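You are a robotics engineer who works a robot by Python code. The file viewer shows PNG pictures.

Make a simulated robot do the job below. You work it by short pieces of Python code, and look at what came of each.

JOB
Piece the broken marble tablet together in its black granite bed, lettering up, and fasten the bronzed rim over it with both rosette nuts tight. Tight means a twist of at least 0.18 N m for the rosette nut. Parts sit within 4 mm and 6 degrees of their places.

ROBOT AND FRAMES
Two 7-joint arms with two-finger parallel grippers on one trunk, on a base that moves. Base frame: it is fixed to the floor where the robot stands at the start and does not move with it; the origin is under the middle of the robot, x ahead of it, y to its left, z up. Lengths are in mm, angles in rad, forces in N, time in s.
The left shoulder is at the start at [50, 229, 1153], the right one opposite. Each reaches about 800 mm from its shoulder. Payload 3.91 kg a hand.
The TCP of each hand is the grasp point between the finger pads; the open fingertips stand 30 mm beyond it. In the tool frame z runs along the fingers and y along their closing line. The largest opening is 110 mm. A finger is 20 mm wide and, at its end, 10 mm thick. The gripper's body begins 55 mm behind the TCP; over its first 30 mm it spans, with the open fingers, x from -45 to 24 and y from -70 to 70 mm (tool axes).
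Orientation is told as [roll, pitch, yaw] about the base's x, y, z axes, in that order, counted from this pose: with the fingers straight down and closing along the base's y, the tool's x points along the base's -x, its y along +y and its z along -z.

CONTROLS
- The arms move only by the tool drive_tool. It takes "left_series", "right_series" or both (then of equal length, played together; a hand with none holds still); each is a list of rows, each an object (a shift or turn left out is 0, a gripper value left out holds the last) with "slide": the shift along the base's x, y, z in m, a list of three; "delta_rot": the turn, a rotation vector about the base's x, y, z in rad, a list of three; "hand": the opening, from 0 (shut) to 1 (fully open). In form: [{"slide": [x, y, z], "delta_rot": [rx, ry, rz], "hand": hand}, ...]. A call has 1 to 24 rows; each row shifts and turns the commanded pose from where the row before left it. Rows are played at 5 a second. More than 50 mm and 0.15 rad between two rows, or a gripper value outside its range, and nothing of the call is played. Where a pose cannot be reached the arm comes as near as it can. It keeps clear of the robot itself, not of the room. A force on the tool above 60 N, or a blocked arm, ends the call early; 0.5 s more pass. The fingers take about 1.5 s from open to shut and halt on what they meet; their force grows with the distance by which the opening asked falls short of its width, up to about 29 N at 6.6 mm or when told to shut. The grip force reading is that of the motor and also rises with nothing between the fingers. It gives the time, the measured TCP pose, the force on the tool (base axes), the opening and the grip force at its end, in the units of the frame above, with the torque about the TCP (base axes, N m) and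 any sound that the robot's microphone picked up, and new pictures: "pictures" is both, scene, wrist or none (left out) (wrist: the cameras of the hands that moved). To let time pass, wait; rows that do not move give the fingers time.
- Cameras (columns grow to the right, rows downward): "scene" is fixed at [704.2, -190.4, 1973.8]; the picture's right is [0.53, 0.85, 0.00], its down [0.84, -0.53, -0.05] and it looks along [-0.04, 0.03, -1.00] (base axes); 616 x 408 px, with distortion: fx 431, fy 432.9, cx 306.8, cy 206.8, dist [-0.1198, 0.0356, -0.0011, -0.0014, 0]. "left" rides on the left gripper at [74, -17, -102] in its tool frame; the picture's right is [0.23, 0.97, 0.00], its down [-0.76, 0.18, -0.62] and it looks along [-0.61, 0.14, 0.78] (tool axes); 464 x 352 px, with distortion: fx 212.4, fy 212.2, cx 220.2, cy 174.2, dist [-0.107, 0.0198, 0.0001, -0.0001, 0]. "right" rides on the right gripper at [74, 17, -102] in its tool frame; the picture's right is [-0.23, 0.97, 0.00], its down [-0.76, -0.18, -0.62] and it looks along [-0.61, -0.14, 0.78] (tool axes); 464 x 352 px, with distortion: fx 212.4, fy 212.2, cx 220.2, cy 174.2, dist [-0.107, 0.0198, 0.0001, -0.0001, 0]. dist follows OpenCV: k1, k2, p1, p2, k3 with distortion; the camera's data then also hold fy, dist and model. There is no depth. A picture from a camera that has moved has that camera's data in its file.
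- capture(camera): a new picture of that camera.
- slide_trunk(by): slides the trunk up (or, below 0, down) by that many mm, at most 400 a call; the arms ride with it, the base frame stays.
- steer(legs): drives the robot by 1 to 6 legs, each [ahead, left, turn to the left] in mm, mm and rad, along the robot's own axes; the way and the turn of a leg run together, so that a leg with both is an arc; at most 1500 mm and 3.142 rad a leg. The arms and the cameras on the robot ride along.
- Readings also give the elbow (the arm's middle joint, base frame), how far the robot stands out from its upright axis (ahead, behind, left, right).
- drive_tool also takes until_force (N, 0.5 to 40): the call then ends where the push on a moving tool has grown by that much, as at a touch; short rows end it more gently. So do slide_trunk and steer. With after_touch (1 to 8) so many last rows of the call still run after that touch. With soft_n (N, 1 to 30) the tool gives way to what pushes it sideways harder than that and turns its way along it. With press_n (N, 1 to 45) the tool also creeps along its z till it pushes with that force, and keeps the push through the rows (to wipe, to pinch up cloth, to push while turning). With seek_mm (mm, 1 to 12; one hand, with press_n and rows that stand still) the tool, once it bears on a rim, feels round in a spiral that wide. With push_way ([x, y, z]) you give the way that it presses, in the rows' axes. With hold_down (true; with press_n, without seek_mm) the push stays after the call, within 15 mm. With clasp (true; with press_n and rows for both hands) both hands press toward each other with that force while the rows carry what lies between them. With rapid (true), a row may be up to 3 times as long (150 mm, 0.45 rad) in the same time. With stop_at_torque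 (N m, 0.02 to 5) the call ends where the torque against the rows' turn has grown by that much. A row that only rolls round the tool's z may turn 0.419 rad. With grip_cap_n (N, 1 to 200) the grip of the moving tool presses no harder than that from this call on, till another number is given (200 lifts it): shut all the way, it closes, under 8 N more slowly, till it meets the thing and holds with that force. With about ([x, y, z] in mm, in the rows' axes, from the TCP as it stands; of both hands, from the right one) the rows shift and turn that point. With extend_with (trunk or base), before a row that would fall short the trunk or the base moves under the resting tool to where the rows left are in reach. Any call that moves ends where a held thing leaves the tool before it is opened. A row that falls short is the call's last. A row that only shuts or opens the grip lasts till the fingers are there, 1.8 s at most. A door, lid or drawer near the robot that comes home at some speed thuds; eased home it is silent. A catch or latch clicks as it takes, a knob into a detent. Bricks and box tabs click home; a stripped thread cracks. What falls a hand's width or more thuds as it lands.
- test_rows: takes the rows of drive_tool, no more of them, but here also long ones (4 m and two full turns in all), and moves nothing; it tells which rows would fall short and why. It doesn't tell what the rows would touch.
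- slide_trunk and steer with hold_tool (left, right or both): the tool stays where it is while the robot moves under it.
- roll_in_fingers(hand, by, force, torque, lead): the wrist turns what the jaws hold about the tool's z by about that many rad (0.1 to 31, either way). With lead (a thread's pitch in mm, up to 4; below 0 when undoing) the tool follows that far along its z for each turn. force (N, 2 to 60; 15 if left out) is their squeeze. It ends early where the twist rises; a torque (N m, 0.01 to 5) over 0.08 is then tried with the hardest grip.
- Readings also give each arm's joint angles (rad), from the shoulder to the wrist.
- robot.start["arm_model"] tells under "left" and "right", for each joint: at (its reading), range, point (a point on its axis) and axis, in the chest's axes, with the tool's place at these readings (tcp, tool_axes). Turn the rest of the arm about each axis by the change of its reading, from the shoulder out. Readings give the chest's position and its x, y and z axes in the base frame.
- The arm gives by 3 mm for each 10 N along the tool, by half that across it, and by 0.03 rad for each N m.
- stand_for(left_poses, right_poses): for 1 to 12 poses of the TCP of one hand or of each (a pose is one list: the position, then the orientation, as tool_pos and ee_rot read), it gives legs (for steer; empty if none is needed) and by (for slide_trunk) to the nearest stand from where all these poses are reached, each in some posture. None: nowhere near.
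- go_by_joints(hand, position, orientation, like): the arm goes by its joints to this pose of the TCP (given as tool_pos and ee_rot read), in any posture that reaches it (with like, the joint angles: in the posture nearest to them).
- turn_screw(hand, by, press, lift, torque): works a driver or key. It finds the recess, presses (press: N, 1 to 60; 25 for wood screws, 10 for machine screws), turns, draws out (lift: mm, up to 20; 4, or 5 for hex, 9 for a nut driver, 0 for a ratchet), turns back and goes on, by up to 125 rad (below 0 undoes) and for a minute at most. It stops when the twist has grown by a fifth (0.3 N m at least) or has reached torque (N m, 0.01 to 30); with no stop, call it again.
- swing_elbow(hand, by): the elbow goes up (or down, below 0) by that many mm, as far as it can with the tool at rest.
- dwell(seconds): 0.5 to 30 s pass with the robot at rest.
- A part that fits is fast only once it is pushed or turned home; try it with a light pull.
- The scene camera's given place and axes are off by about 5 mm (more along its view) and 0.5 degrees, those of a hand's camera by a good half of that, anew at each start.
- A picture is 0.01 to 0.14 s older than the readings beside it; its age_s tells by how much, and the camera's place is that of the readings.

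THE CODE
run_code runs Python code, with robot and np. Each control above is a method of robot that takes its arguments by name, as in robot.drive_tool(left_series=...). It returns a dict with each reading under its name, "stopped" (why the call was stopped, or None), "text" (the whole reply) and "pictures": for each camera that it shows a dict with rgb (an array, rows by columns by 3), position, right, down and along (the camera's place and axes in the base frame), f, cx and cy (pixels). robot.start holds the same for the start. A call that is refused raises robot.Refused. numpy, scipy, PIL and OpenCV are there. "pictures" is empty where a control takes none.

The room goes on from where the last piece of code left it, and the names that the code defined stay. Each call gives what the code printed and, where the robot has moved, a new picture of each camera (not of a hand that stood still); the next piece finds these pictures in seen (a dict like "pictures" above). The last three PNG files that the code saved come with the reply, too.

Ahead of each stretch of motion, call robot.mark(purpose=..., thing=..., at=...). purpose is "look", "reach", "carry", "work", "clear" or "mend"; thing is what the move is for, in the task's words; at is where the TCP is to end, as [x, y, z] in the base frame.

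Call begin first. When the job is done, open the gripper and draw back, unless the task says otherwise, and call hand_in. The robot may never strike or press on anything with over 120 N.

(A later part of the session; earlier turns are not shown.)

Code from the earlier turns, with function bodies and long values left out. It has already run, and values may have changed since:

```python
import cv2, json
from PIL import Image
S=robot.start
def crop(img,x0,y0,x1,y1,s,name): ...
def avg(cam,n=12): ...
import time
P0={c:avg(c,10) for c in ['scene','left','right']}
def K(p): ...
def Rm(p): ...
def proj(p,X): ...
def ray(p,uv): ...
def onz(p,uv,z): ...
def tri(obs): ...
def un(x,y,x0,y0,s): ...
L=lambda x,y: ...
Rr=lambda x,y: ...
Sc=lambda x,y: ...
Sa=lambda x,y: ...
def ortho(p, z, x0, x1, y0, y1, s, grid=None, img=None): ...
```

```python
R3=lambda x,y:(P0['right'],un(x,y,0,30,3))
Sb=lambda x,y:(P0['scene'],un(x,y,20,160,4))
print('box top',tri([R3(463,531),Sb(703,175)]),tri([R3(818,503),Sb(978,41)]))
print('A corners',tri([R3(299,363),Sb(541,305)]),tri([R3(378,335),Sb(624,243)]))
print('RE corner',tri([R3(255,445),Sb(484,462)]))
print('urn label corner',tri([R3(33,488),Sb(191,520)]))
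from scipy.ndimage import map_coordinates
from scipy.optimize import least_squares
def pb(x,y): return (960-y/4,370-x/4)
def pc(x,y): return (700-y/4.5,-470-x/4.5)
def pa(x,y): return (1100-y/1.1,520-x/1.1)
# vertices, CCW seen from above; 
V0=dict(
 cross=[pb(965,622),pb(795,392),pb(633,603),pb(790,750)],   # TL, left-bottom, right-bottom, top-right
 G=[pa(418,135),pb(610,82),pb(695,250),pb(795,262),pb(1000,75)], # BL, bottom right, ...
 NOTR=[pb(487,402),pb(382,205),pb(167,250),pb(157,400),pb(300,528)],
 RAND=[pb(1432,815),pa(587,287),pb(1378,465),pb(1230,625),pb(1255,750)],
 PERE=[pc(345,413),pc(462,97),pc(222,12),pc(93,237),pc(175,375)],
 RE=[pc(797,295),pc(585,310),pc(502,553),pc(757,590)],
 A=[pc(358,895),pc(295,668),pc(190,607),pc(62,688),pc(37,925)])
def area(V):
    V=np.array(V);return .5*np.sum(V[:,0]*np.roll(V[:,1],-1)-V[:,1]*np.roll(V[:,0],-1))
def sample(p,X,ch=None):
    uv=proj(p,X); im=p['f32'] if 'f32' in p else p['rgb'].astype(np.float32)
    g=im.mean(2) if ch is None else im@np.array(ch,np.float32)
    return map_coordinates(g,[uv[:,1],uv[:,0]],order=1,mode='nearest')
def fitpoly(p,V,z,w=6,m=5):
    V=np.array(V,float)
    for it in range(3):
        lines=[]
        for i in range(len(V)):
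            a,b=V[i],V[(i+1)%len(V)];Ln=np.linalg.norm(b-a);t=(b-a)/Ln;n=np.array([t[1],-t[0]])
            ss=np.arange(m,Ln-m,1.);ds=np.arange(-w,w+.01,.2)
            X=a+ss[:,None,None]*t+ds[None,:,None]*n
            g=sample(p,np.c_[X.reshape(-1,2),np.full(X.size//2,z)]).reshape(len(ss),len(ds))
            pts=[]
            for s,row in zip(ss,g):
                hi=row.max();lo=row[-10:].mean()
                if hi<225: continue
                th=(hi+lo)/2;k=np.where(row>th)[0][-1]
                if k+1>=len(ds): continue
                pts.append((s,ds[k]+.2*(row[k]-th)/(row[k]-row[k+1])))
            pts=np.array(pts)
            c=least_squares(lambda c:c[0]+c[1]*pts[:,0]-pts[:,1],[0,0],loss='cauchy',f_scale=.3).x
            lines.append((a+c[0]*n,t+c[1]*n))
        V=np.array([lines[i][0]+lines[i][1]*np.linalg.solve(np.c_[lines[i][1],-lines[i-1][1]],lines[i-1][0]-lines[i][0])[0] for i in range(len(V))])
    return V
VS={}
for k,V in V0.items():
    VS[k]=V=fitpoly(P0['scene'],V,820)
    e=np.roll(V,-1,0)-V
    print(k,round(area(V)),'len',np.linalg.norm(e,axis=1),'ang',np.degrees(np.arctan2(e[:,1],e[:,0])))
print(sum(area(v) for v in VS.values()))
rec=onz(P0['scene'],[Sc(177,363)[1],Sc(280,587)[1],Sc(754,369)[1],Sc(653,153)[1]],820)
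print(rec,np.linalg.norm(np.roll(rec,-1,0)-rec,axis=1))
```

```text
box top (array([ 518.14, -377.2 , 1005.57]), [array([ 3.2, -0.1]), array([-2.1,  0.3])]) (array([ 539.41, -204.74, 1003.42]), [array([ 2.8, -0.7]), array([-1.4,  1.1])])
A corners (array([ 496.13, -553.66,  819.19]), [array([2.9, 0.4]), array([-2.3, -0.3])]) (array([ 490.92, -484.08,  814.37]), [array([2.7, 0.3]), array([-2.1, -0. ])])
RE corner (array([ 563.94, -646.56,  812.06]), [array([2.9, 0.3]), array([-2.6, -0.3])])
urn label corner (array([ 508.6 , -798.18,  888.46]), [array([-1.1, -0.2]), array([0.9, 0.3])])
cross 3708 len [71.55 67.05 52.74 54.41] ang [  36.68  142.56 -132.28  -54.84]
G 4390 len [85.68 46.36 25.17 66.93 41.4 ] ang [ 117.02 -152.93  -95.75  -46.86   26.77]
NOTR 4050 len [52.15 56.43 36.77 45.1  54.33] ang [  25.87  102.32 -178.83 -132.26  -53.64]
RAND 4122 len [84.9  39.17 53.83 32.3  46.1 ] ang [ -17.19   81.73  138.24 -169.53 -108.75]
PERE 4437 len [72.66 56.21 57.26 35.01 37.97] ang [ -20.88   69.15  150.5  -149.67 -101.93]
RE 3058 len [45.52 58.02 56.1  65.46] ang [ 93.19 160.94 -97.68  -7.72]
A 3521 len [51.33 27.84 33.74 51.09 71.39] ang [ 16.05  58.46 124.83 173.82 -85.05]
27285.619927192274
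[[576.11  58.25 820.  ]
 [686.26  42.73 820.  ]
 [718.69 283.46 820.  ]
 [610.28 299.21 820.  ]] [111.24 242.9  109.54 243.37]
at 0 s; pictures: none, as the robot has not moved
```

```python
def R2(a): return np.array([[np.cos(a),-np.sin(a)],[np.sin(a),np.cos(a)]])
# tablet frame: x = text up, y = text left
N0=dict(TL=(54,120),TR=(54,-120),BL=(-54,120),BR=(-54,-120),t1=(54,67),t2=(54,-3),t3=(54,-56),b1=(-54,35),b2=(-54,-49),l=(-15,120),r=(0,-120),
 a=(6,57),b=(-8,35),c=(6,5),d=(-16,-44),e=(10,-65))
IDX=dict(cross=['TL','l','a','t1'],G=['BL','b1','b','a','l'],NOTR=['t2','c','d','e','t3'],RAND=['b1','b2','d','c','b'],PERE=['b2','BR','r','e','d'],RE=['t3','e','r','TR'],A=['t1','a','b','c','t2'])
def rigid(A,B):
    A=np.array(A,float);B=np.array(B,float);a=A-A.mean(0);b=B-B.mean(0)
    th=np.arctan2(np.sum(a[:,0]*b[:,1]-a[:,1]*b[:,0]),np.sum(a*b)); return th,B.mean(0)-R2(th)@A.mean(0)
def inset(V,d):
    V=np.array(V,float);d=np.ones(len(V))*d;e=np.roll(V,-1,0)-V;e/=np.linalg.norm(e,axis=1)[:,None];n=np.c_[e[:,1],-e[:,0]];c=(n*V).sum(1)-d
    return np.array([np.linalg.solve(np.array([n[i-1],n[i]]),[c[i-1],c[i]]) for i in range(len(V))])
N={k:np.array(v,float) for k,v in N0.items()}
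for it in range(200):
    acc={k:[] for k in N}
    for k,ix in IDX.items():
        V=inset(VS[k],.35);th,t=rigid(V,[N[i] for i in ix])
        for i,q in zip(ix,V@R2(th).T+t): acc[i].append(q)
    N={k:np.mean(v,0) for k,v in acc.items()}
for k in N: print(k,N[k],np.abs(np.array(acc[k])-N[k]).max().round(2))
s=5;im=np.zeros((150*s,280*s,3),np.uint8)
jj,ii=np.meshgrid(np.arange(280*s),np.arange(150*s));T=np.stack([75-ii/s,140-jj/s],-1).reshape(-1,2)
POSE0={}
for k,ix in IDX.items():
    Q=np.array([N[i] for i in ix]);th,t=rigid(Q,VS[k]);POSE0[k]=(th,t);print(k,np.degrees(th))
    uv=proj(P0['scene'],np.c_[T@R2(th).T+t,np.full(len(T),820)]).reshape(150*s,280*s,2).astype(np.float32)
    w=cv2.remap(P0['scene']['rgb'],uv[...,0],uv[...,1],cv2.INTER_CUBIC);m=np.zeros(im.shape[:2],np.uint8)
    pp=np.c_[(140-Q[:,1])*s,(75-Q[:,0])*s].astype(np.int32);cv2.fillPoly(m,[pp],1);im[m>0]=w[m>0];cv2.polylines(im,[pp],True,(255,0,0),1)
    e=np.roll(Q,-1,0)-Q; print('   normals',[(ix[i]+ix[(i+1)%len(ix)],round(np.degrees(np.arctan2(-e[i,0],e[i,1])),1)) for i in range(len(ix))])
for k in N: cv2.putText(im,k,(int((140-N[k][1])*s),int((75-N[k][0])*s)),0,.8,(0,120,255),2)
Image.fromarray(im).save('a.png')
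```

```text
TL [ 56.44 120.92] 0.0
TR [  55.48 -121.3 ] 0.0
BL [-54.92 120.36] 0.0
BR [ -54.9  -120.63] 0.0
t1 [55.43 67.19] 0.22
t2 [56.11 -3.35] 0.22
t3 [ 55.19 -56.88] 0.26
b1 [-55.19  35.37] 0.01
b2 [-54.27 -48.69] 0.33
l [-14.2  120.08] 0.07
r [   0.4 -121.5] 0.25
a [ 4.74 56.55] 0.75
b [-9.89 34.82] 0.75
c [5.8  6.41] 0.58
d [-17.1  -43.12] 0.85
e [ 10.78 -65.26] 0.87
cross -143.98815676960928
   normals [('TLl', np.float64(90.7)), ('la', np.float64(-163.4)), ('at1', np.float64(-78.1)), ('t1TL', np.float64(-1.1))]
G -152.7958474592429
   normals [('BLb1', np.float64(179.8)), ('b1b', np.float64(-90.7)), ('ba', np.float64(-33.9)), ('al', np.float64(16.6)), ('lBL', np.float64(89.6))]
NOTR -142.5122230092484
   normals [('t2c', np.float64(79.0)), ('cd', np.float64(155.2)), ('de', np.float64(-128.5)), ('et3', np.float64(-79.3)), ('t3t2', np.float64(-1.0))]
RAND 72.41121798118294
   normals [('b1b2', np.float64(-179.4)), ('b2d', np.float64(-81.5)), ('dc', np.float64(-24.8)), ('cb', np.float64(28.9)), ('bb1', np.float64(89.3))]
PERE 69.88194575442188
   normals [('b2BR', np.float64(179.5)), ('BRr', np.float64(-90.9)), ('re', np.float64(-10.5)), ('ed', np.float64(51.5)), ('db2', np.float64(98.5))]
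RE -98.05013936911715
   normals [('t3e', np.float64(100.7)), ('er', np.float64(169.5)), ('rTR', np.float64(-89.8)), ('TRt3', np.float64(0.3))]
A -175.5945541275545
   normals [('t1a', np.float64(101.9)), ('ab', np.float64(146.1)), ('bc', np.float64(-151.1)), ('ct2', np.float64(-101.0)), ('t2t1', np.float64(0.6))]
at 0 s; pictures: a.png
```

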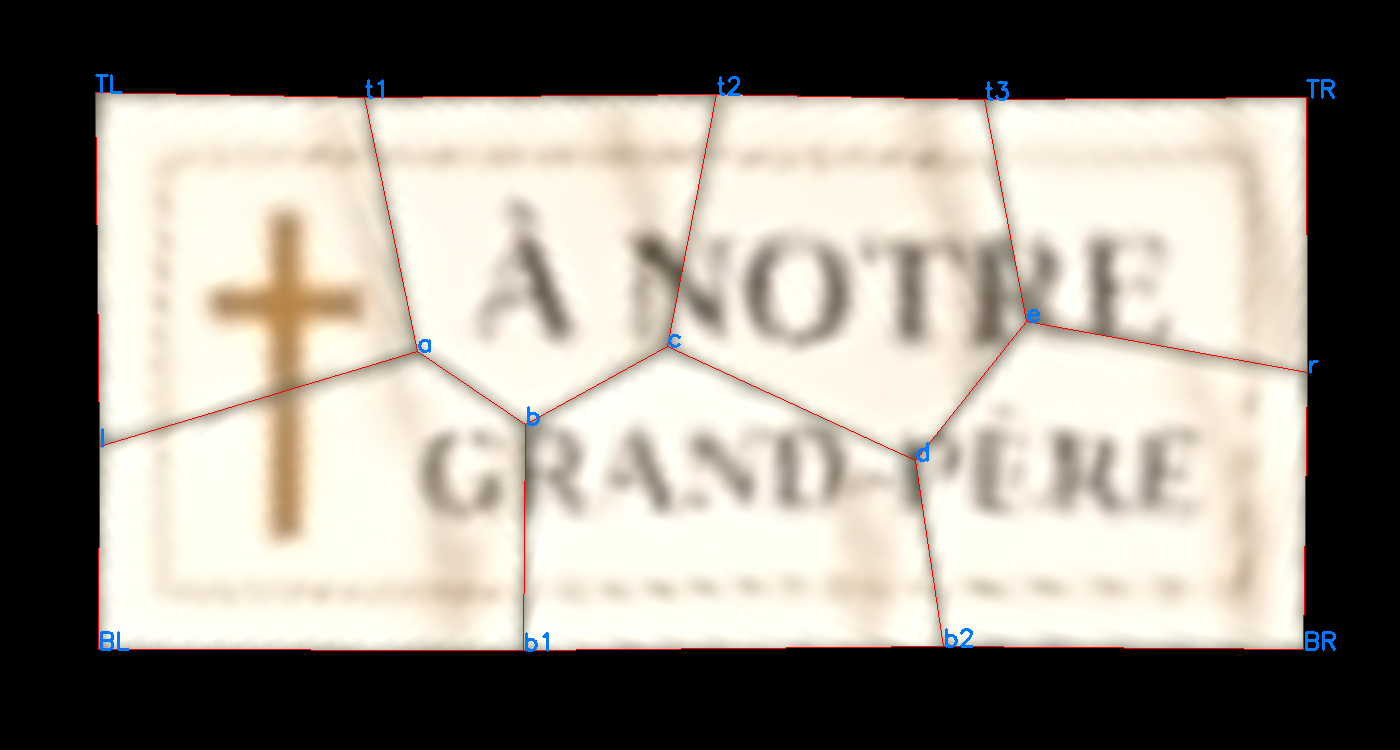

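```python
from scipy.spatial.transform import Rotation as Ro
D=np.radians
AM=S['arm_model']
def fk(h,q):
    m=AM[h];R=np.eye(3);t=np.zeros(3);pts=[]
    for i in range(7):
        p=np.array(m['point'][i]);pts.append(R@p+t)
        a=np.array(m['axis'][i]);Ri=Ro.from_rotvec(a/np.linalg.norm(a)*(q[i]-m['at'][i])).as_matrix()
        t=R@(p-Ri@p)+t;R=R@Ri
    return R@np.array(m['tcp'])+t,R@np.array(m['tool_axes']).T,np.array(pts)
BED=(D(-7.9),np.array([647.,168.]))
def T2(P,x): return np.array(x,float)@R2(P[0]).T+P[1]
GR=dict(cross=((18,90),180),A=((23,35),-90),NOTR=((19,-40),90),RE=((30,-88),-90),G=((-32,78),180),PERE=((-32,-84),180),RAND=((-32,-5),180))
for k,(g,y) in GR.items(): print(k,T2(POSE0[k],g),round(np.degrees(POSE0[k][0])+y),T2(BED,g),y-7.9)
def hyp(h,stand,way,dz=0):
    cur=np.array(S[h+'_tool_pos'],float);cy=0;rows=[]
    for x,y,z,yw in way:
        p=np.r_[R2(-stand[2])@(np.array([x,y])-stand[:2]),z-dz];a=D(yw)-stand[2]
        rows.append(dict(slide=list((p-cur)/1000),delta_rot=[0,0,a-cy]));cur=p;cy=a
    return robot.test_rows(**{h+'_series':rows})['text']
for st in [(300,-10,-.13),(345,-20,-.13)]:
    st=np.array(st);print(st)
    print(hyp('left',st,[(820,175,900,36),(820,175,838,36),(677,255,900,172),(677,255,852,172),(868,305,900,127),(868,305,838,127),(660,126,900,262),(660,126,852,262),(938,168,900,27),(938,168,838,27),(626,250,852,172),(800,20,838,252),(615,167,860,172),(968,-10,835,60)]))
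    print(hyp('right',st,[(528,-513,1080,-200),(528,-513,838,-266),(528,-513,1070,-266),(660,-100,1070,-150),(675,200,900,-98),(675,200,852,-98),(660,-100,1070,-130),(605,-615,1070,-188),(605,-615,838,-188),(605,-615,1070,-188),(660,-100,1070,-130),(604,89,852,-188)]))
```

```text
cross [817.97 176.39] 36 [677.2  254.67] 172.1
A [ 531.04 -514.31] -266 [674.59 199.51] -97.9
NOTR [868.66 303.37] -53 [660.32 125.77] 82.1
RE [ 606.09 -616.1 ] -188 [664.62  76.71] -97.9
G [937.9  168.12] 27 [626.02 249.66] 172.1
PERE [ 650.45 -537.77] 250 [603.76  89.2 ] 172.1
RAND [803.2  21.9] 252 [614.62 167.45] 172.1
[300.   -10.    -0.13]
left hand would fall short: row 14 (row 14: the arm is stretched; short by 30.0 mm and 0.14 rad; no clear posture reaches the last pose from here; it does with the base 100.0 mm ahead and 0.0 to the left; it does with the tool turned by [-0.209, -0.489, 0.0] rad about the base axes; with extend_with the robot looks for a place from which the rows are in reach)
right hand would fall short: row 4, 5, 6, 7, 8, 11, 12 (row 4: joint 1, 2 at its end (1 is at the shoulder); short by 47.0 mm and 0.209 rad; another posture of the arm reaches the last pose; with extend_with the robot looks for a place from which the rows are in reach)
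[345.   -20.    -0.13]
left hand would fall short: row 13 (row 13: joint 4 at its end (1 is at the shoulder); short by 11.0 mm and 0.07 rad; another posture of the arm reaches the last pose; with extend_with the robot looks for a place from which the rows are in reach)
right hand would fall short: row 4, 5, 6, 7, 11, 12 (row 4: joint 1, 2 at its end (1 is at the shoulder); short by 45.0 mm and 0.209 rad; another posture of the arm reaches the last pose; with extend_with the robot looks for a place from which the rows are in reach)
at 0 s; pictures: scene
```

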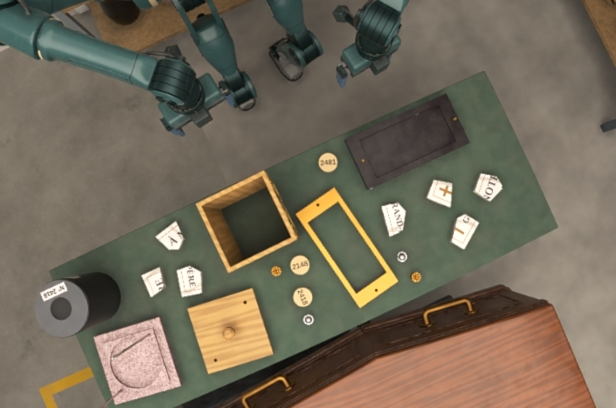

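```python
RD=np.diag([-1.,1,-1])
def Rz(a): return Ro.from_euler('z',a).as_matrix()
def iks(h,stand,pos,yaw,dz=0,n=60,seed=0):
    rg=np.array(AM[h]['range']);rng=np.random.default_rng(seed)
    p=np.r_[R2(-stand[2])@(np.array(pos[:2])-stand[:2]),pos[2]-1152.7-dz];Rt=Rz(D(yaw)-stand[2])@RD
    def f(q):
        t,R,_=fk(h,q);return np.r_[(t-p)/200,Ro.from_matrix(R@Rt.T).as_rotvec()]
    out=[]
    for i in range(n):
        r=least_squares(f,rng.uniform(rg[:,0],rg[:,1]),bounds=(rg[:,0],rg[:,1]),max_nfev=40)
        if r.cost<1e-6:
            e=fk(h,r.x)[2][3];e=np.r_[R2(stand[2])@e[:2]+stand[:2],e[2]+1152.7+dz]
            out.append((np.minimum(r.x-rg[:,0],rg[:,1]-r.x).min(),r.x,e))
    return sorted(out,key=lambda o:o[2][2])
st=np.array([320,0,-.0])
t0=time.time()
for pos,yw in [((531,-514,838),94),((620,-280,1070),-180),((675,200,852),-98),((606,-616,838),-188),((650,-538,838),-110),((604,89,852),-188)]:
    print(pos,yw)
    for m,q,e in iks('right',st,pos,yw,n=40): print('  ',round(m,2),q,e.round())
print(time.time()-t0)
```

```text
(531, -514, 838) 94
   0.02 [-0.46  0.57  0.83  2.05  0.8  -1.99 -1.97] [ 271. -409.  920.]
   0.18 [-0.64  0.71  0.81  2.05  0.96 -1.83 -1.83] [ 246. -442.  963.]
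   0.24 [-0.71  0.76  0.81  2.05 -2.13  1.76  1.35] [ 240. -453.  981.]
   0.21 [-0.94  0.91  0.85  2.05  1.15 -1.57 -1.69] [ 232. -482. 1037.]
   0.31 [ 2.07  2.17 -2.25  2.05  1.21 -1.47 -1.65] [ 233. -493. 1064.]
   0.02 [-1.13  1.    0.91  2.05 -1.91  1.43  1.51] [ 235. -498. 1076.]
   0.0 [-1.15  1.01  0.92  2.05 -1.9   1.42  1.51] [ 235. -499. 1079.]
   0.46 [ 1.62  0.12  2.04  2.05  1.76  1.13 -0.7 ] [ 676. -285. 1158.]
   0.45 [ 1.77  0.2   2.12  2.05  1.67  0.96 -0.73] [ 667. -308. 1200.]
   0.36 [ 1.95  0.32  2.21  2.05  1.55  0.74 -0.75] [ 643. -343. 1248.]
   0.46 [ 0.01  2.07 -1.    2.05 -1.39  0.52  1.6 ] [ 379. -509. 1287.]
   0.38 [-0.28  2.19 -0.87  2.05 -1.15  0.33  1.45] [ 428. -491. 1309.]
   0.29 [-0.44  2.27 -0.83  2.05 -0.8   0.22  1.18] [ 462. -476. 1318.]
   0.0 [-0.69  2.44 -0.81  2.05 -2.5  -0.19  3.  ] [ 524. -441. 1319.]
   0.01 [ 2.51  0.74  2.33  2.05 -2.82 -0.16 -2.99] [ 510. -449. 1321.]
(620, -280, 1070) -180
   0.0 [ 1.25  1.22 -0.76  2.33 -1.29  2.01  1.13] [ 487. -516. 1129.]
   0.14 [-0.02  2.43  0.14  2.33 -0.83  1.08  0.64] [ 393. -430. 1389.]
(675, 200, 852) -98
   0.01 [ 1.04 -0.39 -1.36  1.12 -2.2   1.7  -0.02] [ 613.  -93. 1015.]
   0.03 [ 1.22 -0.37 -1.57  1.12 -1.92  1.55  0.07] [ 634.  -97. 1056.]
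   0.02 [ 1.31 -0.38 -1.67  1.12 -1.78  1.46  0.09] [ 641.  -96. 1079.]
(606, -616, 838) -188
   0.01 [ 2.96  2.28 -2.5   1.52  0.82 -1.84  2.82] [ 351. -472.  960.]
   0.45 [-0.71  1.23  0.61  1.52 -1.82  1.44 -0.1 ] [ 323. -525. 1072.]
   0.23 [ 2.05  1.79 -2.33  1.52 -1.66  1.28 -0.08] [ 330. -535. 1116.]
   0.0 [-0.01  1.81 -0.73  1.52  1.94 -0.88  3.  ] [ 385. -533. 1214.]
   0.04 [ 2.93  1.26  2.51  1.52 -1.07  0.79 -0.19] [ 404. -528. 1232.]
   0.26 [ 2.01  0.58  2.31  1.52  0.91  0.71 -1.49] [ 603. -411. 1248.]
   0.56 [-0.43  2.   -0.58  1.52 -0.83  0.67 -0.32] [ 435. -515. 1254.]
   0.07 [-1.05  2.5  -0.78  1.52 -2.41 -0.64  1.75] [ 585. -426. 1260.]
   0.01 [ 2.57  1.04  2.56  1.52 -0.59  0.6  -0.47] [ 463. -503. 1267.]
   0.14 [ 2.2   0.73  2.42  1.52  0.45  0.57 -1.2 ] [ 558. -446. 1271.]
   0.02 [-0.89  2.36 -0.69  1.52 -2.85 -0.54  2.05] [ 544. -456. 1275.]
(650, -538, 838) -110
   0.0 [ 0.02  0.67  0.52  1.69 -2.52  2.   -1.58] [ 392. -430.  917.]
   0.05 [ 0.73  0.05  1.17  1.69  2.43  1.96 -2.6 ] [ 582. -263.  928.]
   0.0 [ 2.22  1.66 -2.56  1.69  1.47 -1.23  1.99] [ 367. -539. 1130.]
   0.14 [ 2.06  1.64 -2.42  1.69 -1.65  1.21 -1.15] [ 369. -539. 1135.]
   0.82 [ 0.65  1.62 -1.09  1.69 -1.58  1.13 -1.14] [ 378. -540. 1157.]
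   0.82 [ 0.64  1.62 -1.08  1.69 -1.58  1.13 -1.14] [ 378. -540. 1157.]
   0.82 [-0.21  1.73 -0.36  1.69  1.68 -0.99  1.99] [ 397. -536. 1191.]
   0.82 [-0.23  1.74 -0.35  1.69 -1.45  0.98 -1.15] [ 399. -536. 1193.]
   0.04 [ 1.75  0.14  2.14  1.69  1.43  0.96 -2.96] [ 671. -290. 1197.]
   0.41 [ 1.77  0.15  2.16  1.69 -1.73 -0.95  0.19] [ 670. -293. 1201.]
   0.09 [ 1.88  0.24  2.26  1.69  1.26  0.8  -2.91] [ 657. -317. 1232.]
   0.66 [-0.45  1.91 -0.3   1.69  1.88 -0.8   1.94] [ 430. -523. 1232.]
   0.18 [ 2.01  0.35  2.38  1.69  1.03  0.64 -2.8 ] [ 635. -350. 1262.]
   0.03 [ 2.18  0.54  2.53  1.69  0.53  0.47 -2.47] [ 592. -399. 1288.]
   0.01 [-0.92  2.55 -0.58  1.69  0.37  0.44 -2.35] [ 581. -410. 1291.]
   0.0 [ 2.22  0.59  2.57  1.69  0.37  0.44 -2.34] [ 581. -410. 1291.]
   0.19 [-0.79  2.38 -0.47  1.69 -0.26  0.43 -1.85] [ 538. -450. 1293.]
(604, 89, 852) -188
   0.06 [ 0.81 -0.05 -1.31  1.8  -2.3   1.95  1.74] [ 598. -195.  944.]
   0.17 [ 1.86 -0.23 -2.15  1.8  -1.4   0.9   2.03] [ 659. -142. 1226.]
   0.0 [ 2.09 -0.4  -2.31  1.8  -1.07  0.62  1.89] [ 619.  -94. 1280.]
12.455837726593018
at 0 s; pictures: none, as the robot has not moved
```

```python
for st in [(340,80,.05),(340,110,.05)]:
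    st=np.array(st);print(st)
    print(hyp('left',st,[(820,175,900,36),(820,175,838,36),(677,255,900,172),(677,255,852,172),(868,305,900,127),(868,305,838,127),(660,126,900,262),(660,126,852,262),(938,168,900,27),(938,168,838,27),(626,250,852,172),(800,20,838,252),(615,167,860,172),(667,305,870,172)]))
    print(hyp('right',st,[(528,-513,1080,-200),(528,-513,838,-266),(528,-513,1070,-266),(660,-100,1070,-150),(675,200,900,-98),(675,200,852,-98),(660,-100,1070,-130),(605,-560,1070,-188),(605,-615,838,-188),(605,-560,1070,-188),(660,-100,1070,-130),(604,89,852,-188),(968,-10,835,-90)]))
st=np.array((340,90,.05))
for pos,yw in [((531,-514,838),94),((531,-514,1070),94),((620,-280,1070),-180),((675,200,852),-98),((606,-616,838),-188),((604,89,852),-188)]:
    print(pos,yw)
    for m,q,e in iks('right',st,pos,yw,n=50):
        if m>.1: print('  ',round(m,2),q,e.round())
# fingertips in the hand cameras
def tool(r,h):
    return np.array(r[h+'_tool_pos'],float),Ro.from_euler('xyz',r[h+'_ee_rot']).as_matrix()@RD
ims=[]
for h in ['left','right']:
    t,R=tool(S,h);p=P0[h]
    print(h,R.T@(p['position']-t),Rm(p)@R)
    row=[]
    for sy in (-1,1):
        X=np.array([[-10,55*sy,0],[-10,55*sy,30],[10,55*sy,30],[10,55*sy,0],[10,55*sy,30],[10,65*sy,30]])@R.T+t
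        uv=proj(p,X);c=uv[1:3].mean(0).astype(int)+[0,12];x0,y0=c-30
        im=np.array(Image.fromarray(p['rgb'][y0:y0+60,x0:x0+60]).resize((600,600),Image.BICUBIC))
        cv2.polylines(im,[((uv-[x0,y0]+.5)*10).astype(np.int32)],False,(255,0,0),1);row.append(im)
    ims.append(np.hstack(row))
Image.fromarray(np.vstack(ims)).save('a.png')
```

```text
[340.    80.     0.05]
every row is in reach
Traceback (most recent call last):
  File "code10", line 5, in <module>
    print(hyp('right',st,[(528,-513,1080,-200),(528,-513,838,-266),(528,-513,1070,-266),(660,-100,1070,-150),(675,200,900,-98),(675,200,852,-98),(660,-100,1070,-130),(605,-560,1070,-188),(605,-615,838,-188),(605,-560,1070,-188),(660,-100,1070,-130),(604,89,852,-188),(968,-10,835,-90)]))
          ~~~^^^^^^^^^^^^^^^^^^^^^^^^^^^^^^^^^^^^^^^^^^^^^^^^^^^^^^^^^^^^^^^^^^^^^^^^^^^^^^^^^^^^^^^^^^^^^^^^^^^^^^^^^^^^^^^^^^^^^^^^^^^^^^^^^^^^^^^^^^^^^^^^^^^^^^^^^^^^^^^^^^^^^^^^^^^^^^^^^^^^^^^^^^^^^^^^^^^^^^^^^^^^^^^^^^^^^^^^^^^^^^^^^^^^^^^^^^^^^^^^^^^^^^^^^^^^^^^^^^^^^^^^^^^^^^^^^
  File "code8", line 21, in hyp
    return robot.test_rows(**{h+'_series':rows})['text']
           ~~~~~~~~~~~~~~~^^^^^^^^^^^^^^^^^^^^^^
Refused: row 13 goes too far
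at 0 s; pictures: scene
```

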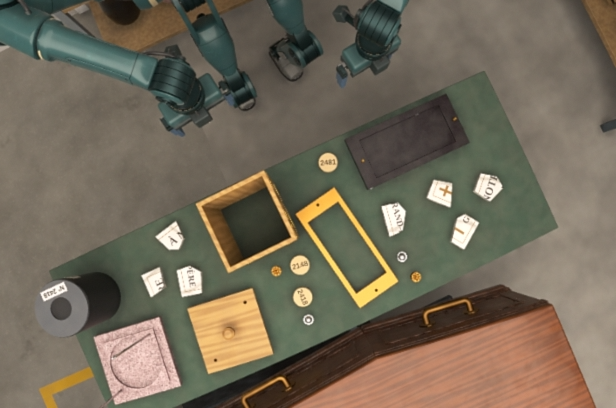

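```python
st=np.array((340,90,.05))
print(hyp('right',st,[(528,-513,1080,-200),(528,-513,838,-266),(528,-513,1070,-266),(660,-100,1070,-150),(675,200,900,-98),(675,200,852,-98),(660,-100,1070,-130),(605,-560,1070,-188),(605,-615,838,-188),(605,-560,1070,-188),(660,-100,1070,-130),(604,89,852,-188)]))
for pos,yw in [((531,-514,838),94),((531,-514,1070),94),((620,-280,1070),-180),((675,200,852),-98),((606,-616,838),-188),((604,89,852),-188)]:
    print(pos,yw)
    for m,q,e in iks('right',st,pos,yw,n=50):
        if m>.1: print('  ',round(m,2),q,e.round())
def tool(r,h):
    return np.array(r[h+'_tool_pos'],float),Ro.from_euler('xyz',r[h+'_ee_rot']).as_matrix()@RD
ims=[]
for h in ['left','right']:
    t,R=tool(S,h);p=P0[h]
    print(h,R.T@(p['position']-t),(Rm(p)@R).round(4).tolist())
    row=[]
    for sy in (-1,1):
        X=np.array([[-10,55*sy,0],[-10,55*sy,30],[10,55*sy,30],[10,55*sy,0],[10,55*sy,30],[10,65*sy,30]])@R.T+t
        uv=proj(p,X);c=uv[1:3].mean(0).astype(int)+[0,12];x0,y0=c-30
        im=np.array(Image.fromarray(p['rgb'][y0:y0+60,x0:x0+60]).resize((600,600),Image.BICUBIC))
        cv2.polylines(im,[((uv-[x0,y0]+.5)*10).astype(np.int32)],False,(255,0,0),1);row.append(im)
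    ims.append(np.hstack(row))
Image.fromarray(np.vstack(ims)).save('a.png')
```

```text
right hand would fall short: row 5, 6, 7, 8, 10, 11, 12 (row 5: joint 1, 2 at its end (1 is at the shoulder); short by 210.0 mm and 0.559 rad; another posture of the arm reaches the last pose; with extend_with the robot looks for a place from which the rows are in reach)
(531, -514, 838) 94
   0.16 [-0.6   0.68  1.04  1.76 -2.24  1.85  0.96] [ 290. -350.  957.]
   0.32 [ 1.03  0.32  1.73  1.77 -1.07 -1.69  2.6 ] [ 652. -240. 1002.]
   0.39 [ 1.12  0.34  1.77  1.76  2.    1.61 -0.58] [ 663. -244. 1024.]
   0.45 [ 1.18  0.35  1.8   1.76  1.95  1.56 -0.61] [ 668. -247. 1039.]
   0.14 [-1.01  0.86  1.03  1.76  1.2  -1.55 -2.01] [ 258. -389. 1043.]
   0.55 [ 1.7   0.52  2.02  1.77  1.55  1.05 -0.7 ] [ 669. -293. 1178.]
   0.52 [ 1.11  2.04 -1.77  1.77 -1.46  0.94  1.22] [ 303. -427. 1204.]
   0.49 [ 1.88  0.6   2.07  1.77  1.4   0.87 -0.68] [ 648. -313. 1219.]
   0.53 [ 0.96  2.03 -1.69  1.76  1.75 -0.87 -1.94] [ 316. -427. 1220.]
   0.45 [ 2.11  0.71  2.11  1.77  1.16  0.66 -0.59] [ 610. -340. 1260.]
   0.53 [ 0.44  2.03 -1.42  1.77 -1.13  0.64  1.1 ] [ 366. -425. 1263.]
   0.49 [ 0.08  2.08 -1.25  1.77 -0.83  0.49  0.91] [ 412. -417. 1286.]
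   0.1 [ 2.45  0.85  2.12  1.76 -2.51 -0.43  2.9 ] [ 544. -374. 1294.]
   0.45 [-0.13  2.12 -1.16  1.77 -0.56  0.42  0.71] [ 442. -409. 1295.]
   0.4 [ 2.57  0.9   2.1   1.77  0.36  0.39 -0.04] [ 520. -384. 1299.]
(531, -514, 1070) 94
   0.2 [ 1.4   2.17 -1.17  1.79 -1.42  1.8   1.2 ] [ 258. -410. 1188.]
   0.26 [ 1.74  0.4   1.29  1.79 -1.77 -1.74  2.47] [ 682. -260. 1204.]
   0.26 [ 1.74  0.4   1.29  1.79 -1.77 -1.74  2.47] [ 682. -260. 1204.]
   0.25 [ 0.94  2.31 -1.07  1.79  1.97 -1.49 -2.03] [ 261. -384. 1276.]
   0.19 [ 0.78  2.37 -1.06  1.79 -1.06  1.37  1.06] [ 271. -371. 1309.]
   0.17 [ 0.72  2.4  -1.06  1.79 -1.01  1.33  1.03] [ 277. -365. 1322.]
   0.71 [ 2.23  0.32  1.52  1.79  0.98  1.3  -0.49] [ 635. -240. 1329.]
   0.7 [ 2.27  0.32  1.54  1.79  0.94  1.26 -0.46] [ 627. -240. 1339.]
   0.22 [ 2.43  0.32  1.61  1.79 -2.36 -1.15  2.79] [ 596. -242. 1370.]
(620, -280, 1070) -180
   0.18 [ 1.24  1.75 -0.84  2.31 -1.25  1.82  0.67] [ 382. -445. 1179.]
   0.19 [ 1.23  1.75 -0.83  2.31 -1.25  1.82  0.67] [ 382. -445. 1179.]
   0.2 [ 1.07  1.79 -0.69  2.31 -1.23  1.78  0.66] [ 377. -443. 1192.]
   0.2 [ 0.93  1.83 -0.58  2.31 -1.21  1.72  0.64] [ 371. -441. 1208.]
(675, 200, 852) -98
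   0.39 [ 1.34 -0.01 -1.7   1.63 -1.81  1.46  0.29] [ 701.  -97. 1080.]
(606, -616, 838) -188
   0.13 [ 0.11  0.82  0.95  1.13  0.36 -1.88  2.31] [ 447. -371.  955.]
   0.38 [-0.4   1.09  0.71  1.13  1.06 -1.61  2.63] [ 379. -419. 1026.]
   0.43 [-0.45  1.12  0.7   1.13 -2.02  1.58 -0.5 ] [ 376. -422. 1034.]
   0.18 [-0.98  1.33  0.76  1.13 -1.6   1.31 -0.43] [ 374. -442. 1106.]
   0.47 [ 1.66  1.73 -2.09  1.13 -1.39  1.18 -0.44] [ 384. -446. 1140.]
   0.31 [ 1.47  1.72 -1.95  1.13  1.8  -1.14  2.69] [ 389. -447. 1148.]
   0.86 [ 1.12  1.71 -1.69  1.13 -1.25  1.09 -0.47] [ 396. -447. 1160.]
   0.86 [ 0.82  1.71 -1.46  1.13 -1.18  1.05 -0.48] [ 402. -446. 1169.]
   0.85 [ 0.66  1.71 -1.34  1.13 -1.14  1.03 -0.49] [ 406. -446. 1174.]
   0.4 [ 1.78  0.8   2.17  1.13  1.05  0.99 -1.53] [ 615. -359. 1184.]
   0.8 [ 0.03  1.76 -0.9   1.13 -0.91  0.93 -0.57] [ 428. -443. 1197.]
   0.46 [-0.69  1.99 -0.69  1.13 -0.2   0.77 -0.92] [ 500. -420. 1230.]
   0.12 [ 2.41  1.14  2.45  1.13 -0.14  0.76 -0.95] [ 506. -418. 1231.]
(604, 89, 852) -188
   0.35 [ 1.13  0.32 -1.61  2.16 -2.01  1.65  2.02] [ 677. -202. 1025.]
   0.35 [ 1.57  0.23 -1.97  2.16 -1.81  1.24  2.16] [ 710. -173. 1144.]
   0.23 [ 2.03 -0.08 -2.33  2.16 -1.56  0.67  2.24] [ 681.  -82. 1277.]
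   0.23 [ 2.03 -0.09 -2.34  2.16 -1.56  0.66  2.24] [ 680.  -81. 1278.]
left [  74.09  -17.17 -104.74] [[0.2288, 0.9735, 0.0012], [-0.7602, 0.1794, -0.6245], [-0.6081, 0.1419, 0.781]]
right [  75.83   18.72 -103.55] [[-0.2272, 0.9739, 0.0], [-0.7613, -0.1776, -0.6236], [-0.6073, -0.1417, 0.7817]]
at 0 s; pictures: scene, a.png
```

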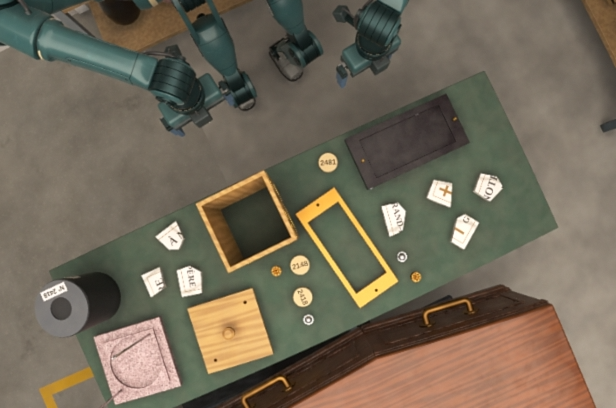

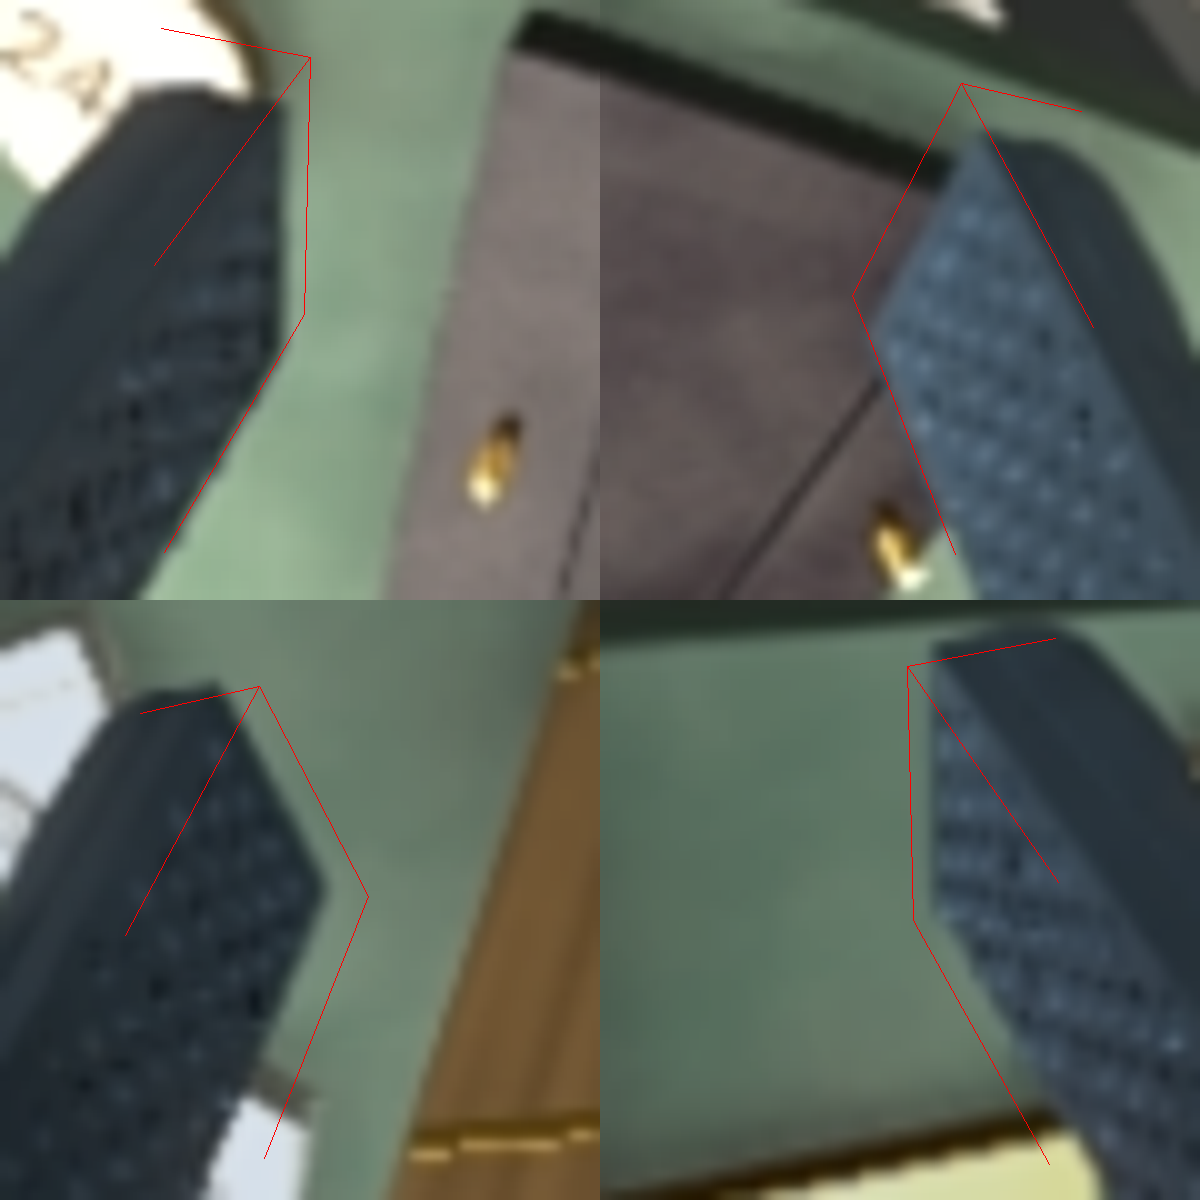

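```python
obs=dict(left=[[(277,355),(285,100)],[(872-600,335),(980-600,130)]],right=[[(327,887-600),(217,682-600)],[(935-600,905-600),(932-600,646-600)]])
CAM0={};TIP={}
def campose(p,t,R,c,Rc):
    q=dict(p);q['position']=t+R@c;M=Rc@R.T;q['right'],q['down'],q['along']=M;return q
for h in obs:
    t,R=tool(S,h);p=P0[h];c0=R.T@(p['position']-t);Rc0=Rm(p)@R;CAM0[h]=(c0,Rc0)
    UV=[];XX=[]
    for sy,o in zip((-1,1),obs[h]):
        Xt=np.array([[-10,55*sy,30],[10,55*sy,30]]);uv=proj(p,Xt@R.T+t);c=uv.mean(0).astype(int)+[0,12];x0,y0=c-30
        UV+= [un(*a,x0,y0,10) for a in o];XX+=list(Xt)
    TIP[h]=(np.array(XX,float),np.array(UV))
    def f(x):
        q=campose(p,np.zeros(3),np.eye(3),c0+x[:3],Rc0@Ro.from_rotvec(x[3:]).as_matrix())
        return np.r_[(proj(q,XX)-UV).ravel()/.3,x[:3]/3,x[3:]/.004]
    r=least_squares(f,np.zeros(6));print(h,c0+r.x[:3],np.degrees(r.x[3:]),r.fun[:8]*.3)
```

```text
left [ 74.51 -17.18 -98.99] [ 0.05  0.03 -0.08] [ 0.35  0.31 -0.14 -0.36 -0.36  0.53  0.13 -0.45]
right [ 72.2   18.48 -98.21] [-0.01  0.15  0.1 ] [ 0.44  0.69 -0.16 -0.65 -0.05  0.41 -0.17 -0.37]
at 0 s; pictures: none, as the robot has not moved
```

```python
VIEWS=[]
def keep(r,h,tag,n=6):
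    p=avg(h,n);t,R=tool(r,h);p.update(h=h,t=t,R=R,tag=tag,w=r[h+'_grip_width'],q=np.array(r[h+'_joint angles']),rd={k:v for k,v in r.items() if k!='pictures'});VIEWS.append(p);return p
for h in ['left','right']:
    t,R=tool(S,h);P0[h].update(h=h,t=t,R=R,tag='start',w=110,q=np.array(S[h+'_joint angles']),rd=S);VIEWS.append(P0[h])
robot.mark(purpose='reach',thing='marble tablet piece with the cross',at=[818,176,838])
r=LAST=robot.steer(legs=[[250,78,0.05]]);print(r['text'])
for h in ['left','right']: keep(r,h,'walk1')
```

```text
t: 2.1
left_tool_pos: [707.6, 202.5, 1066.2]
left_ee_rot: [0.0, 0.0, 0.046]
left_contact_force: [0.0, -0.6, -0.2]
left_ft_torque: [-0.02, 0.06, 0.03]
left_grip_width: 110.1
left_grasp_force: 0.0
left_joint angles: [1.953, 0.483, -1.761, 1.607, -1.234, 1.553, -2.053]
left_elbow: [541.6, 452.1, 1255.9]
right_tool_pos: [643.1, -149.6, 1117.0]
right_ee_rot: [-0.001, 0.0, 0.046]
right_contact_force: [1.0, 0.2, -0.4]
right_ft_torque: [-0.03, 0.0, -0.03]
right_grip_width: 109.9
right_grasp_force: 0.0
right_joint angles: [-0.389, 2.4, 0.579, 1.96, -0.85, 1.332, -2.436]
right_elbow: [415.0, -340.2, 1367.5]
trunk travel left (down, up): [-373.0, 130.0]
robot x, y, heading: [240.6, 83.0, 0.043]
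stands out: [517.0, 295.0, 421.0, 504.0]
chest position: [241.5, 81.6, 1151.5]
chest axes: [[0.999, 0.0455, -0.0004], [-0.0455, 0.999, -0.0002], [0.0004, 0.0002, 1.0]]
at 2 s; pictures: scene, right, left
```

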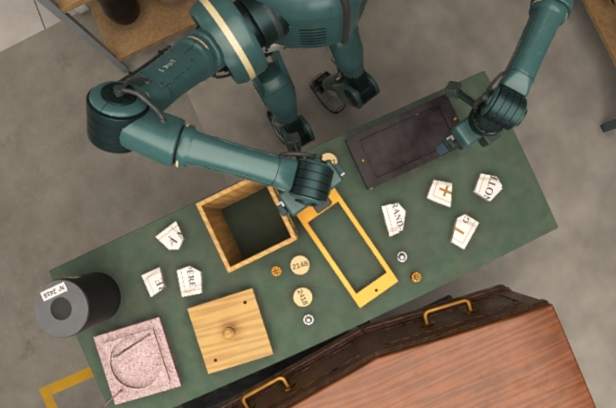

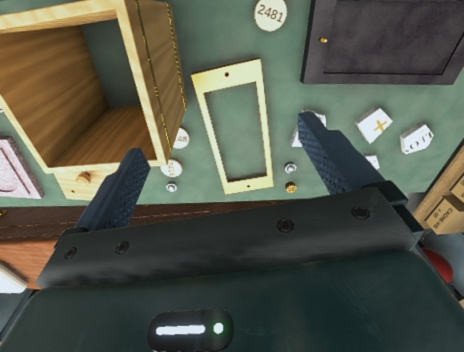

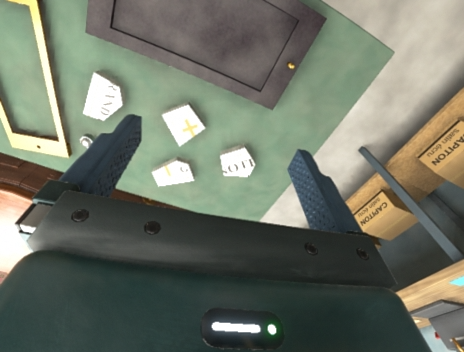

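```python
sc=seen['scene']
for z in (800,1000,1100,1200): print(z,onz(sc,[(310,47),(340,42),(358,25)],z)[:,:2].round().tolist())
print('feet',onz(sc,[(305,143),(345,113)],0))
crop(sc['rgb'],200,0,420,160,5,'a.png')
crop(VIEWS[-1]['rgb'],150,40,450,210,5,'b.png')
crop(VIEWS[-2]['rgb'],0,0,340,200,4,'c.png')
```

```text
800 [[277.0, 90.0], [309.0, 170.0], [293.0, 242.0]]
1000 [[349.0, 42.0], [376.0, 109.0], [363.0, 168.0]]
1100 [[386.0, 18.0], [410.0, 78.0], [398.0, 131.0]]
1200 [[422.0, -5.0], [444.0, 47.0], [433.0, 94.0]]
feet [[363.18  14.82   0.  ]
 [342.77 248.45   0.  ]]
at 2 s; pictures: a.png, b.png, c.png
```

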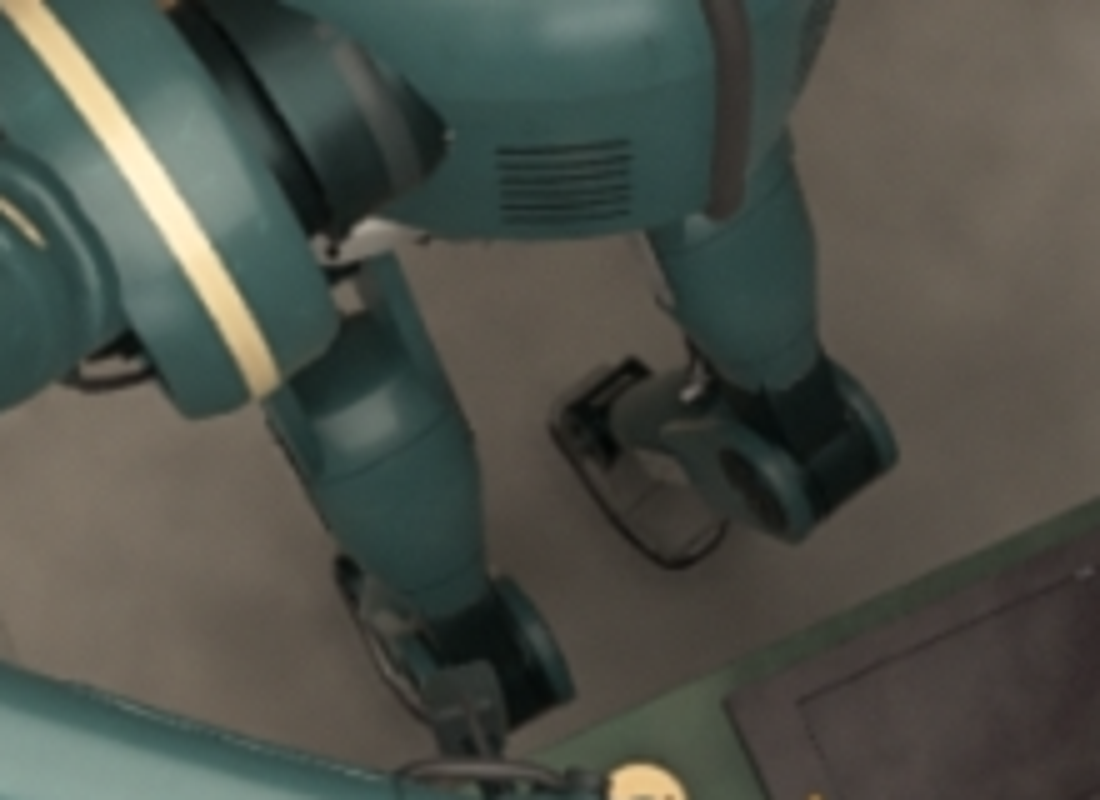

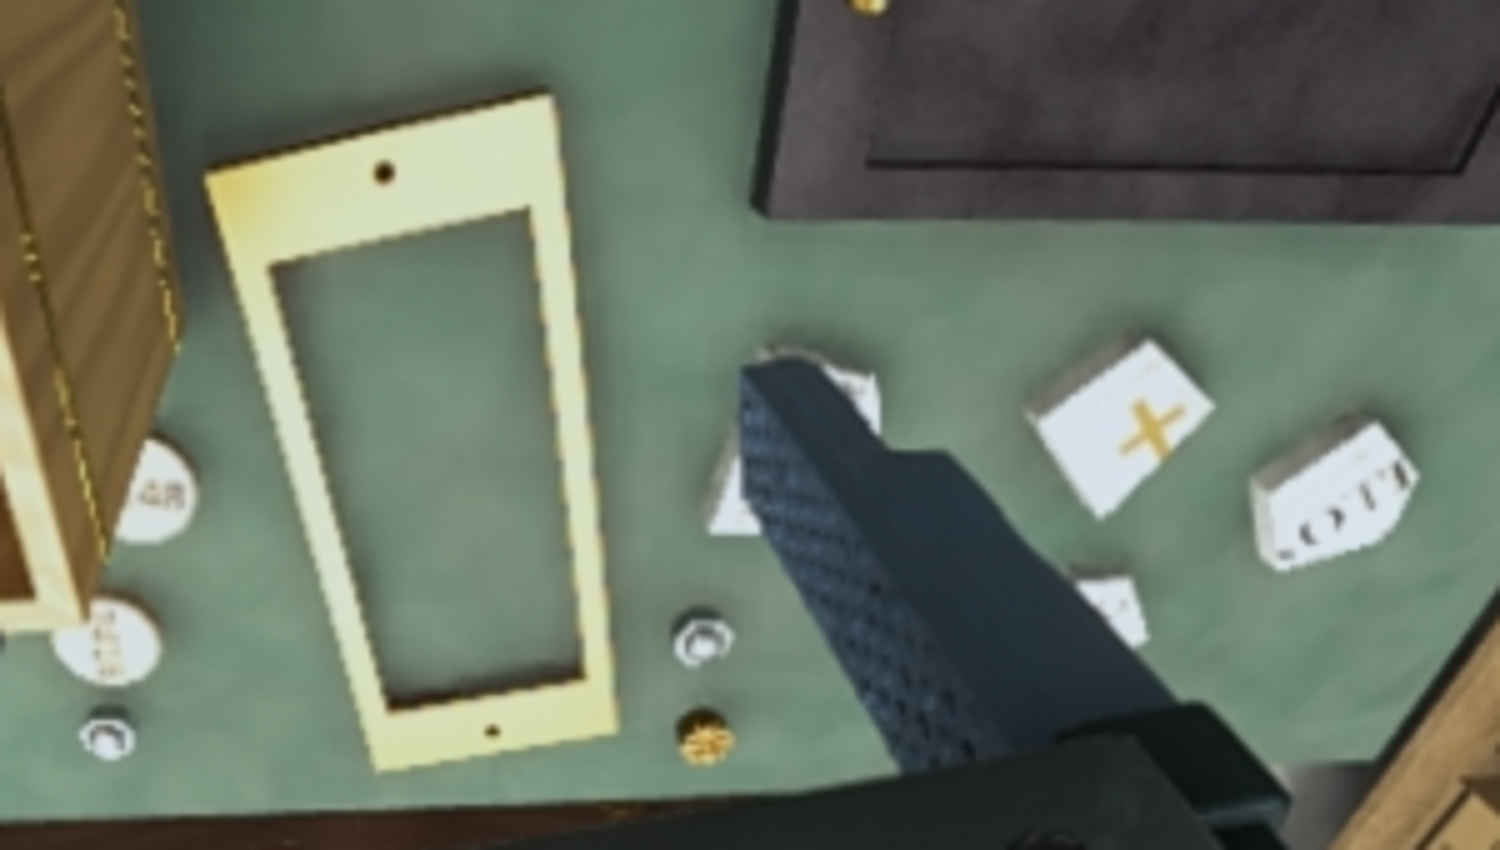

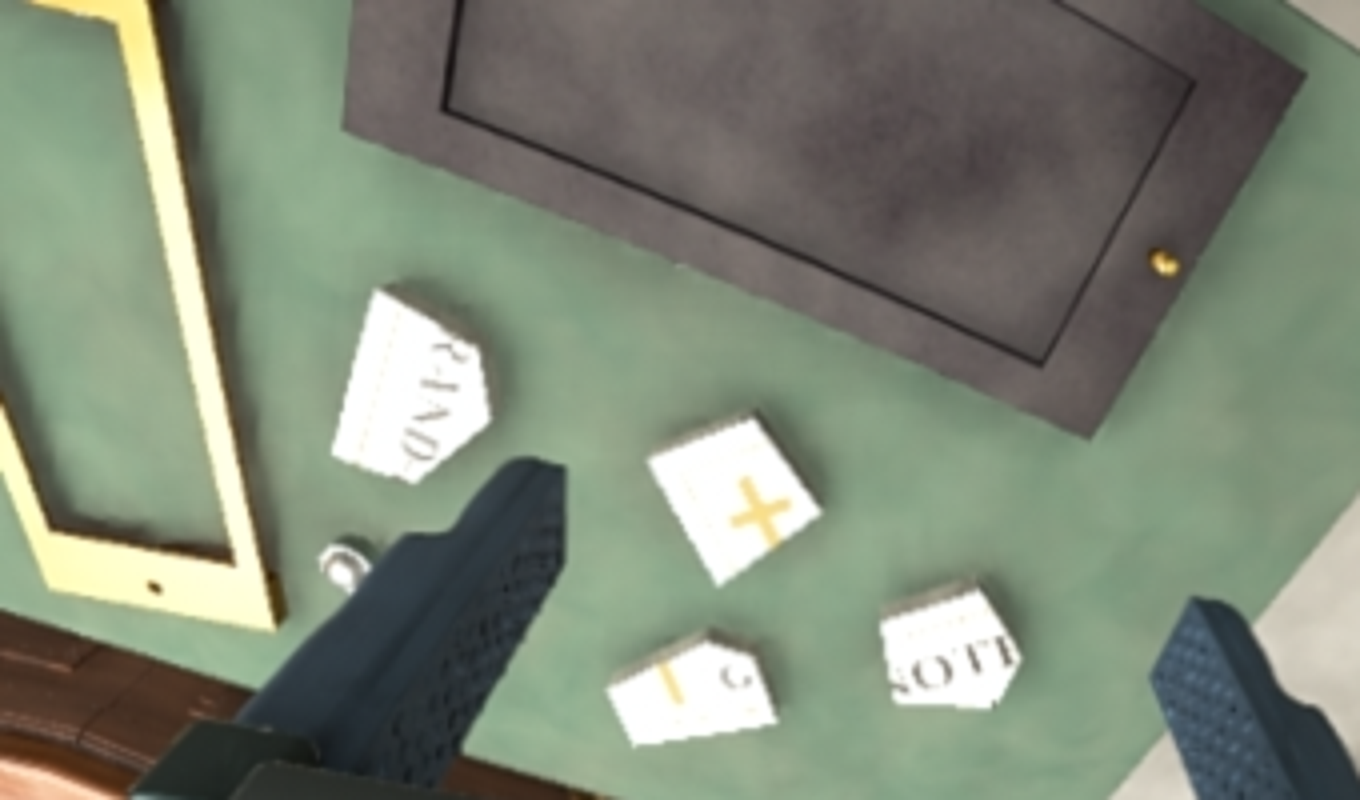

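```python
r=LAST=robot.steer(legs=[[100,2,0.0]]);print(r['text'])
for h in ['left','right']: keep(r,h,'walk2')
crop(VIEWS[-1]['rgb'],100,0,464,210,4,'b.png')
crop(VIEWS[-2]['rgb'],0,0,340,200,4,'c.png')
```

```text
t: 3.6
left_tool_pos: [805.9, 207.4, 1067.1]
left_ee_rot: [0.001, 0.001, 0.043]
left_contact_force: [0.1, -0.6, 0.2]
left_ft_torque: [0.02, 0.0, 0.03]
left_grip_width: 110.1
left_grasp_force: 0.1
left_joint angles: [1.953, 0.483, -1.761, 1.607, -1.234, 1.553, -2.053]
left_elbow: [637.6, 454.8, 1255.7]
right_tool_pos: [740.6, -145.8, 1117.7]
right_ee_rot: [0.0, -0.001, 0.043]
right_contact_force: [-0.3, -0.1, -0.2]
right_ft_torque: [0.03, 0.02, -0.05]
right_grip_width: 109.9
right_grasp_force: 0.1
right_joint angles: [-0.389, 2.4, 0.579, 1.96, -0.85, 1.332, -2.436]
right_elbow: [512.2, -334.0, 1366.1]
trunk travel left (down, up): [-373.0, 130.0]
robot x, y, heading: [337.3, 89.5, 0.046]
stands out: [517.0, 295.0, 421.0, 504.0]
chest position: [340.1, 88.3, 1151.8]
chest axes: [[0.999, 0.0436, -0.0006], [-0.0436, 0.999, -0.0001], [0.0006, 0.0001, 1.0]]
at 4 s; pictures: scene, right, left, b.png, c.png
```

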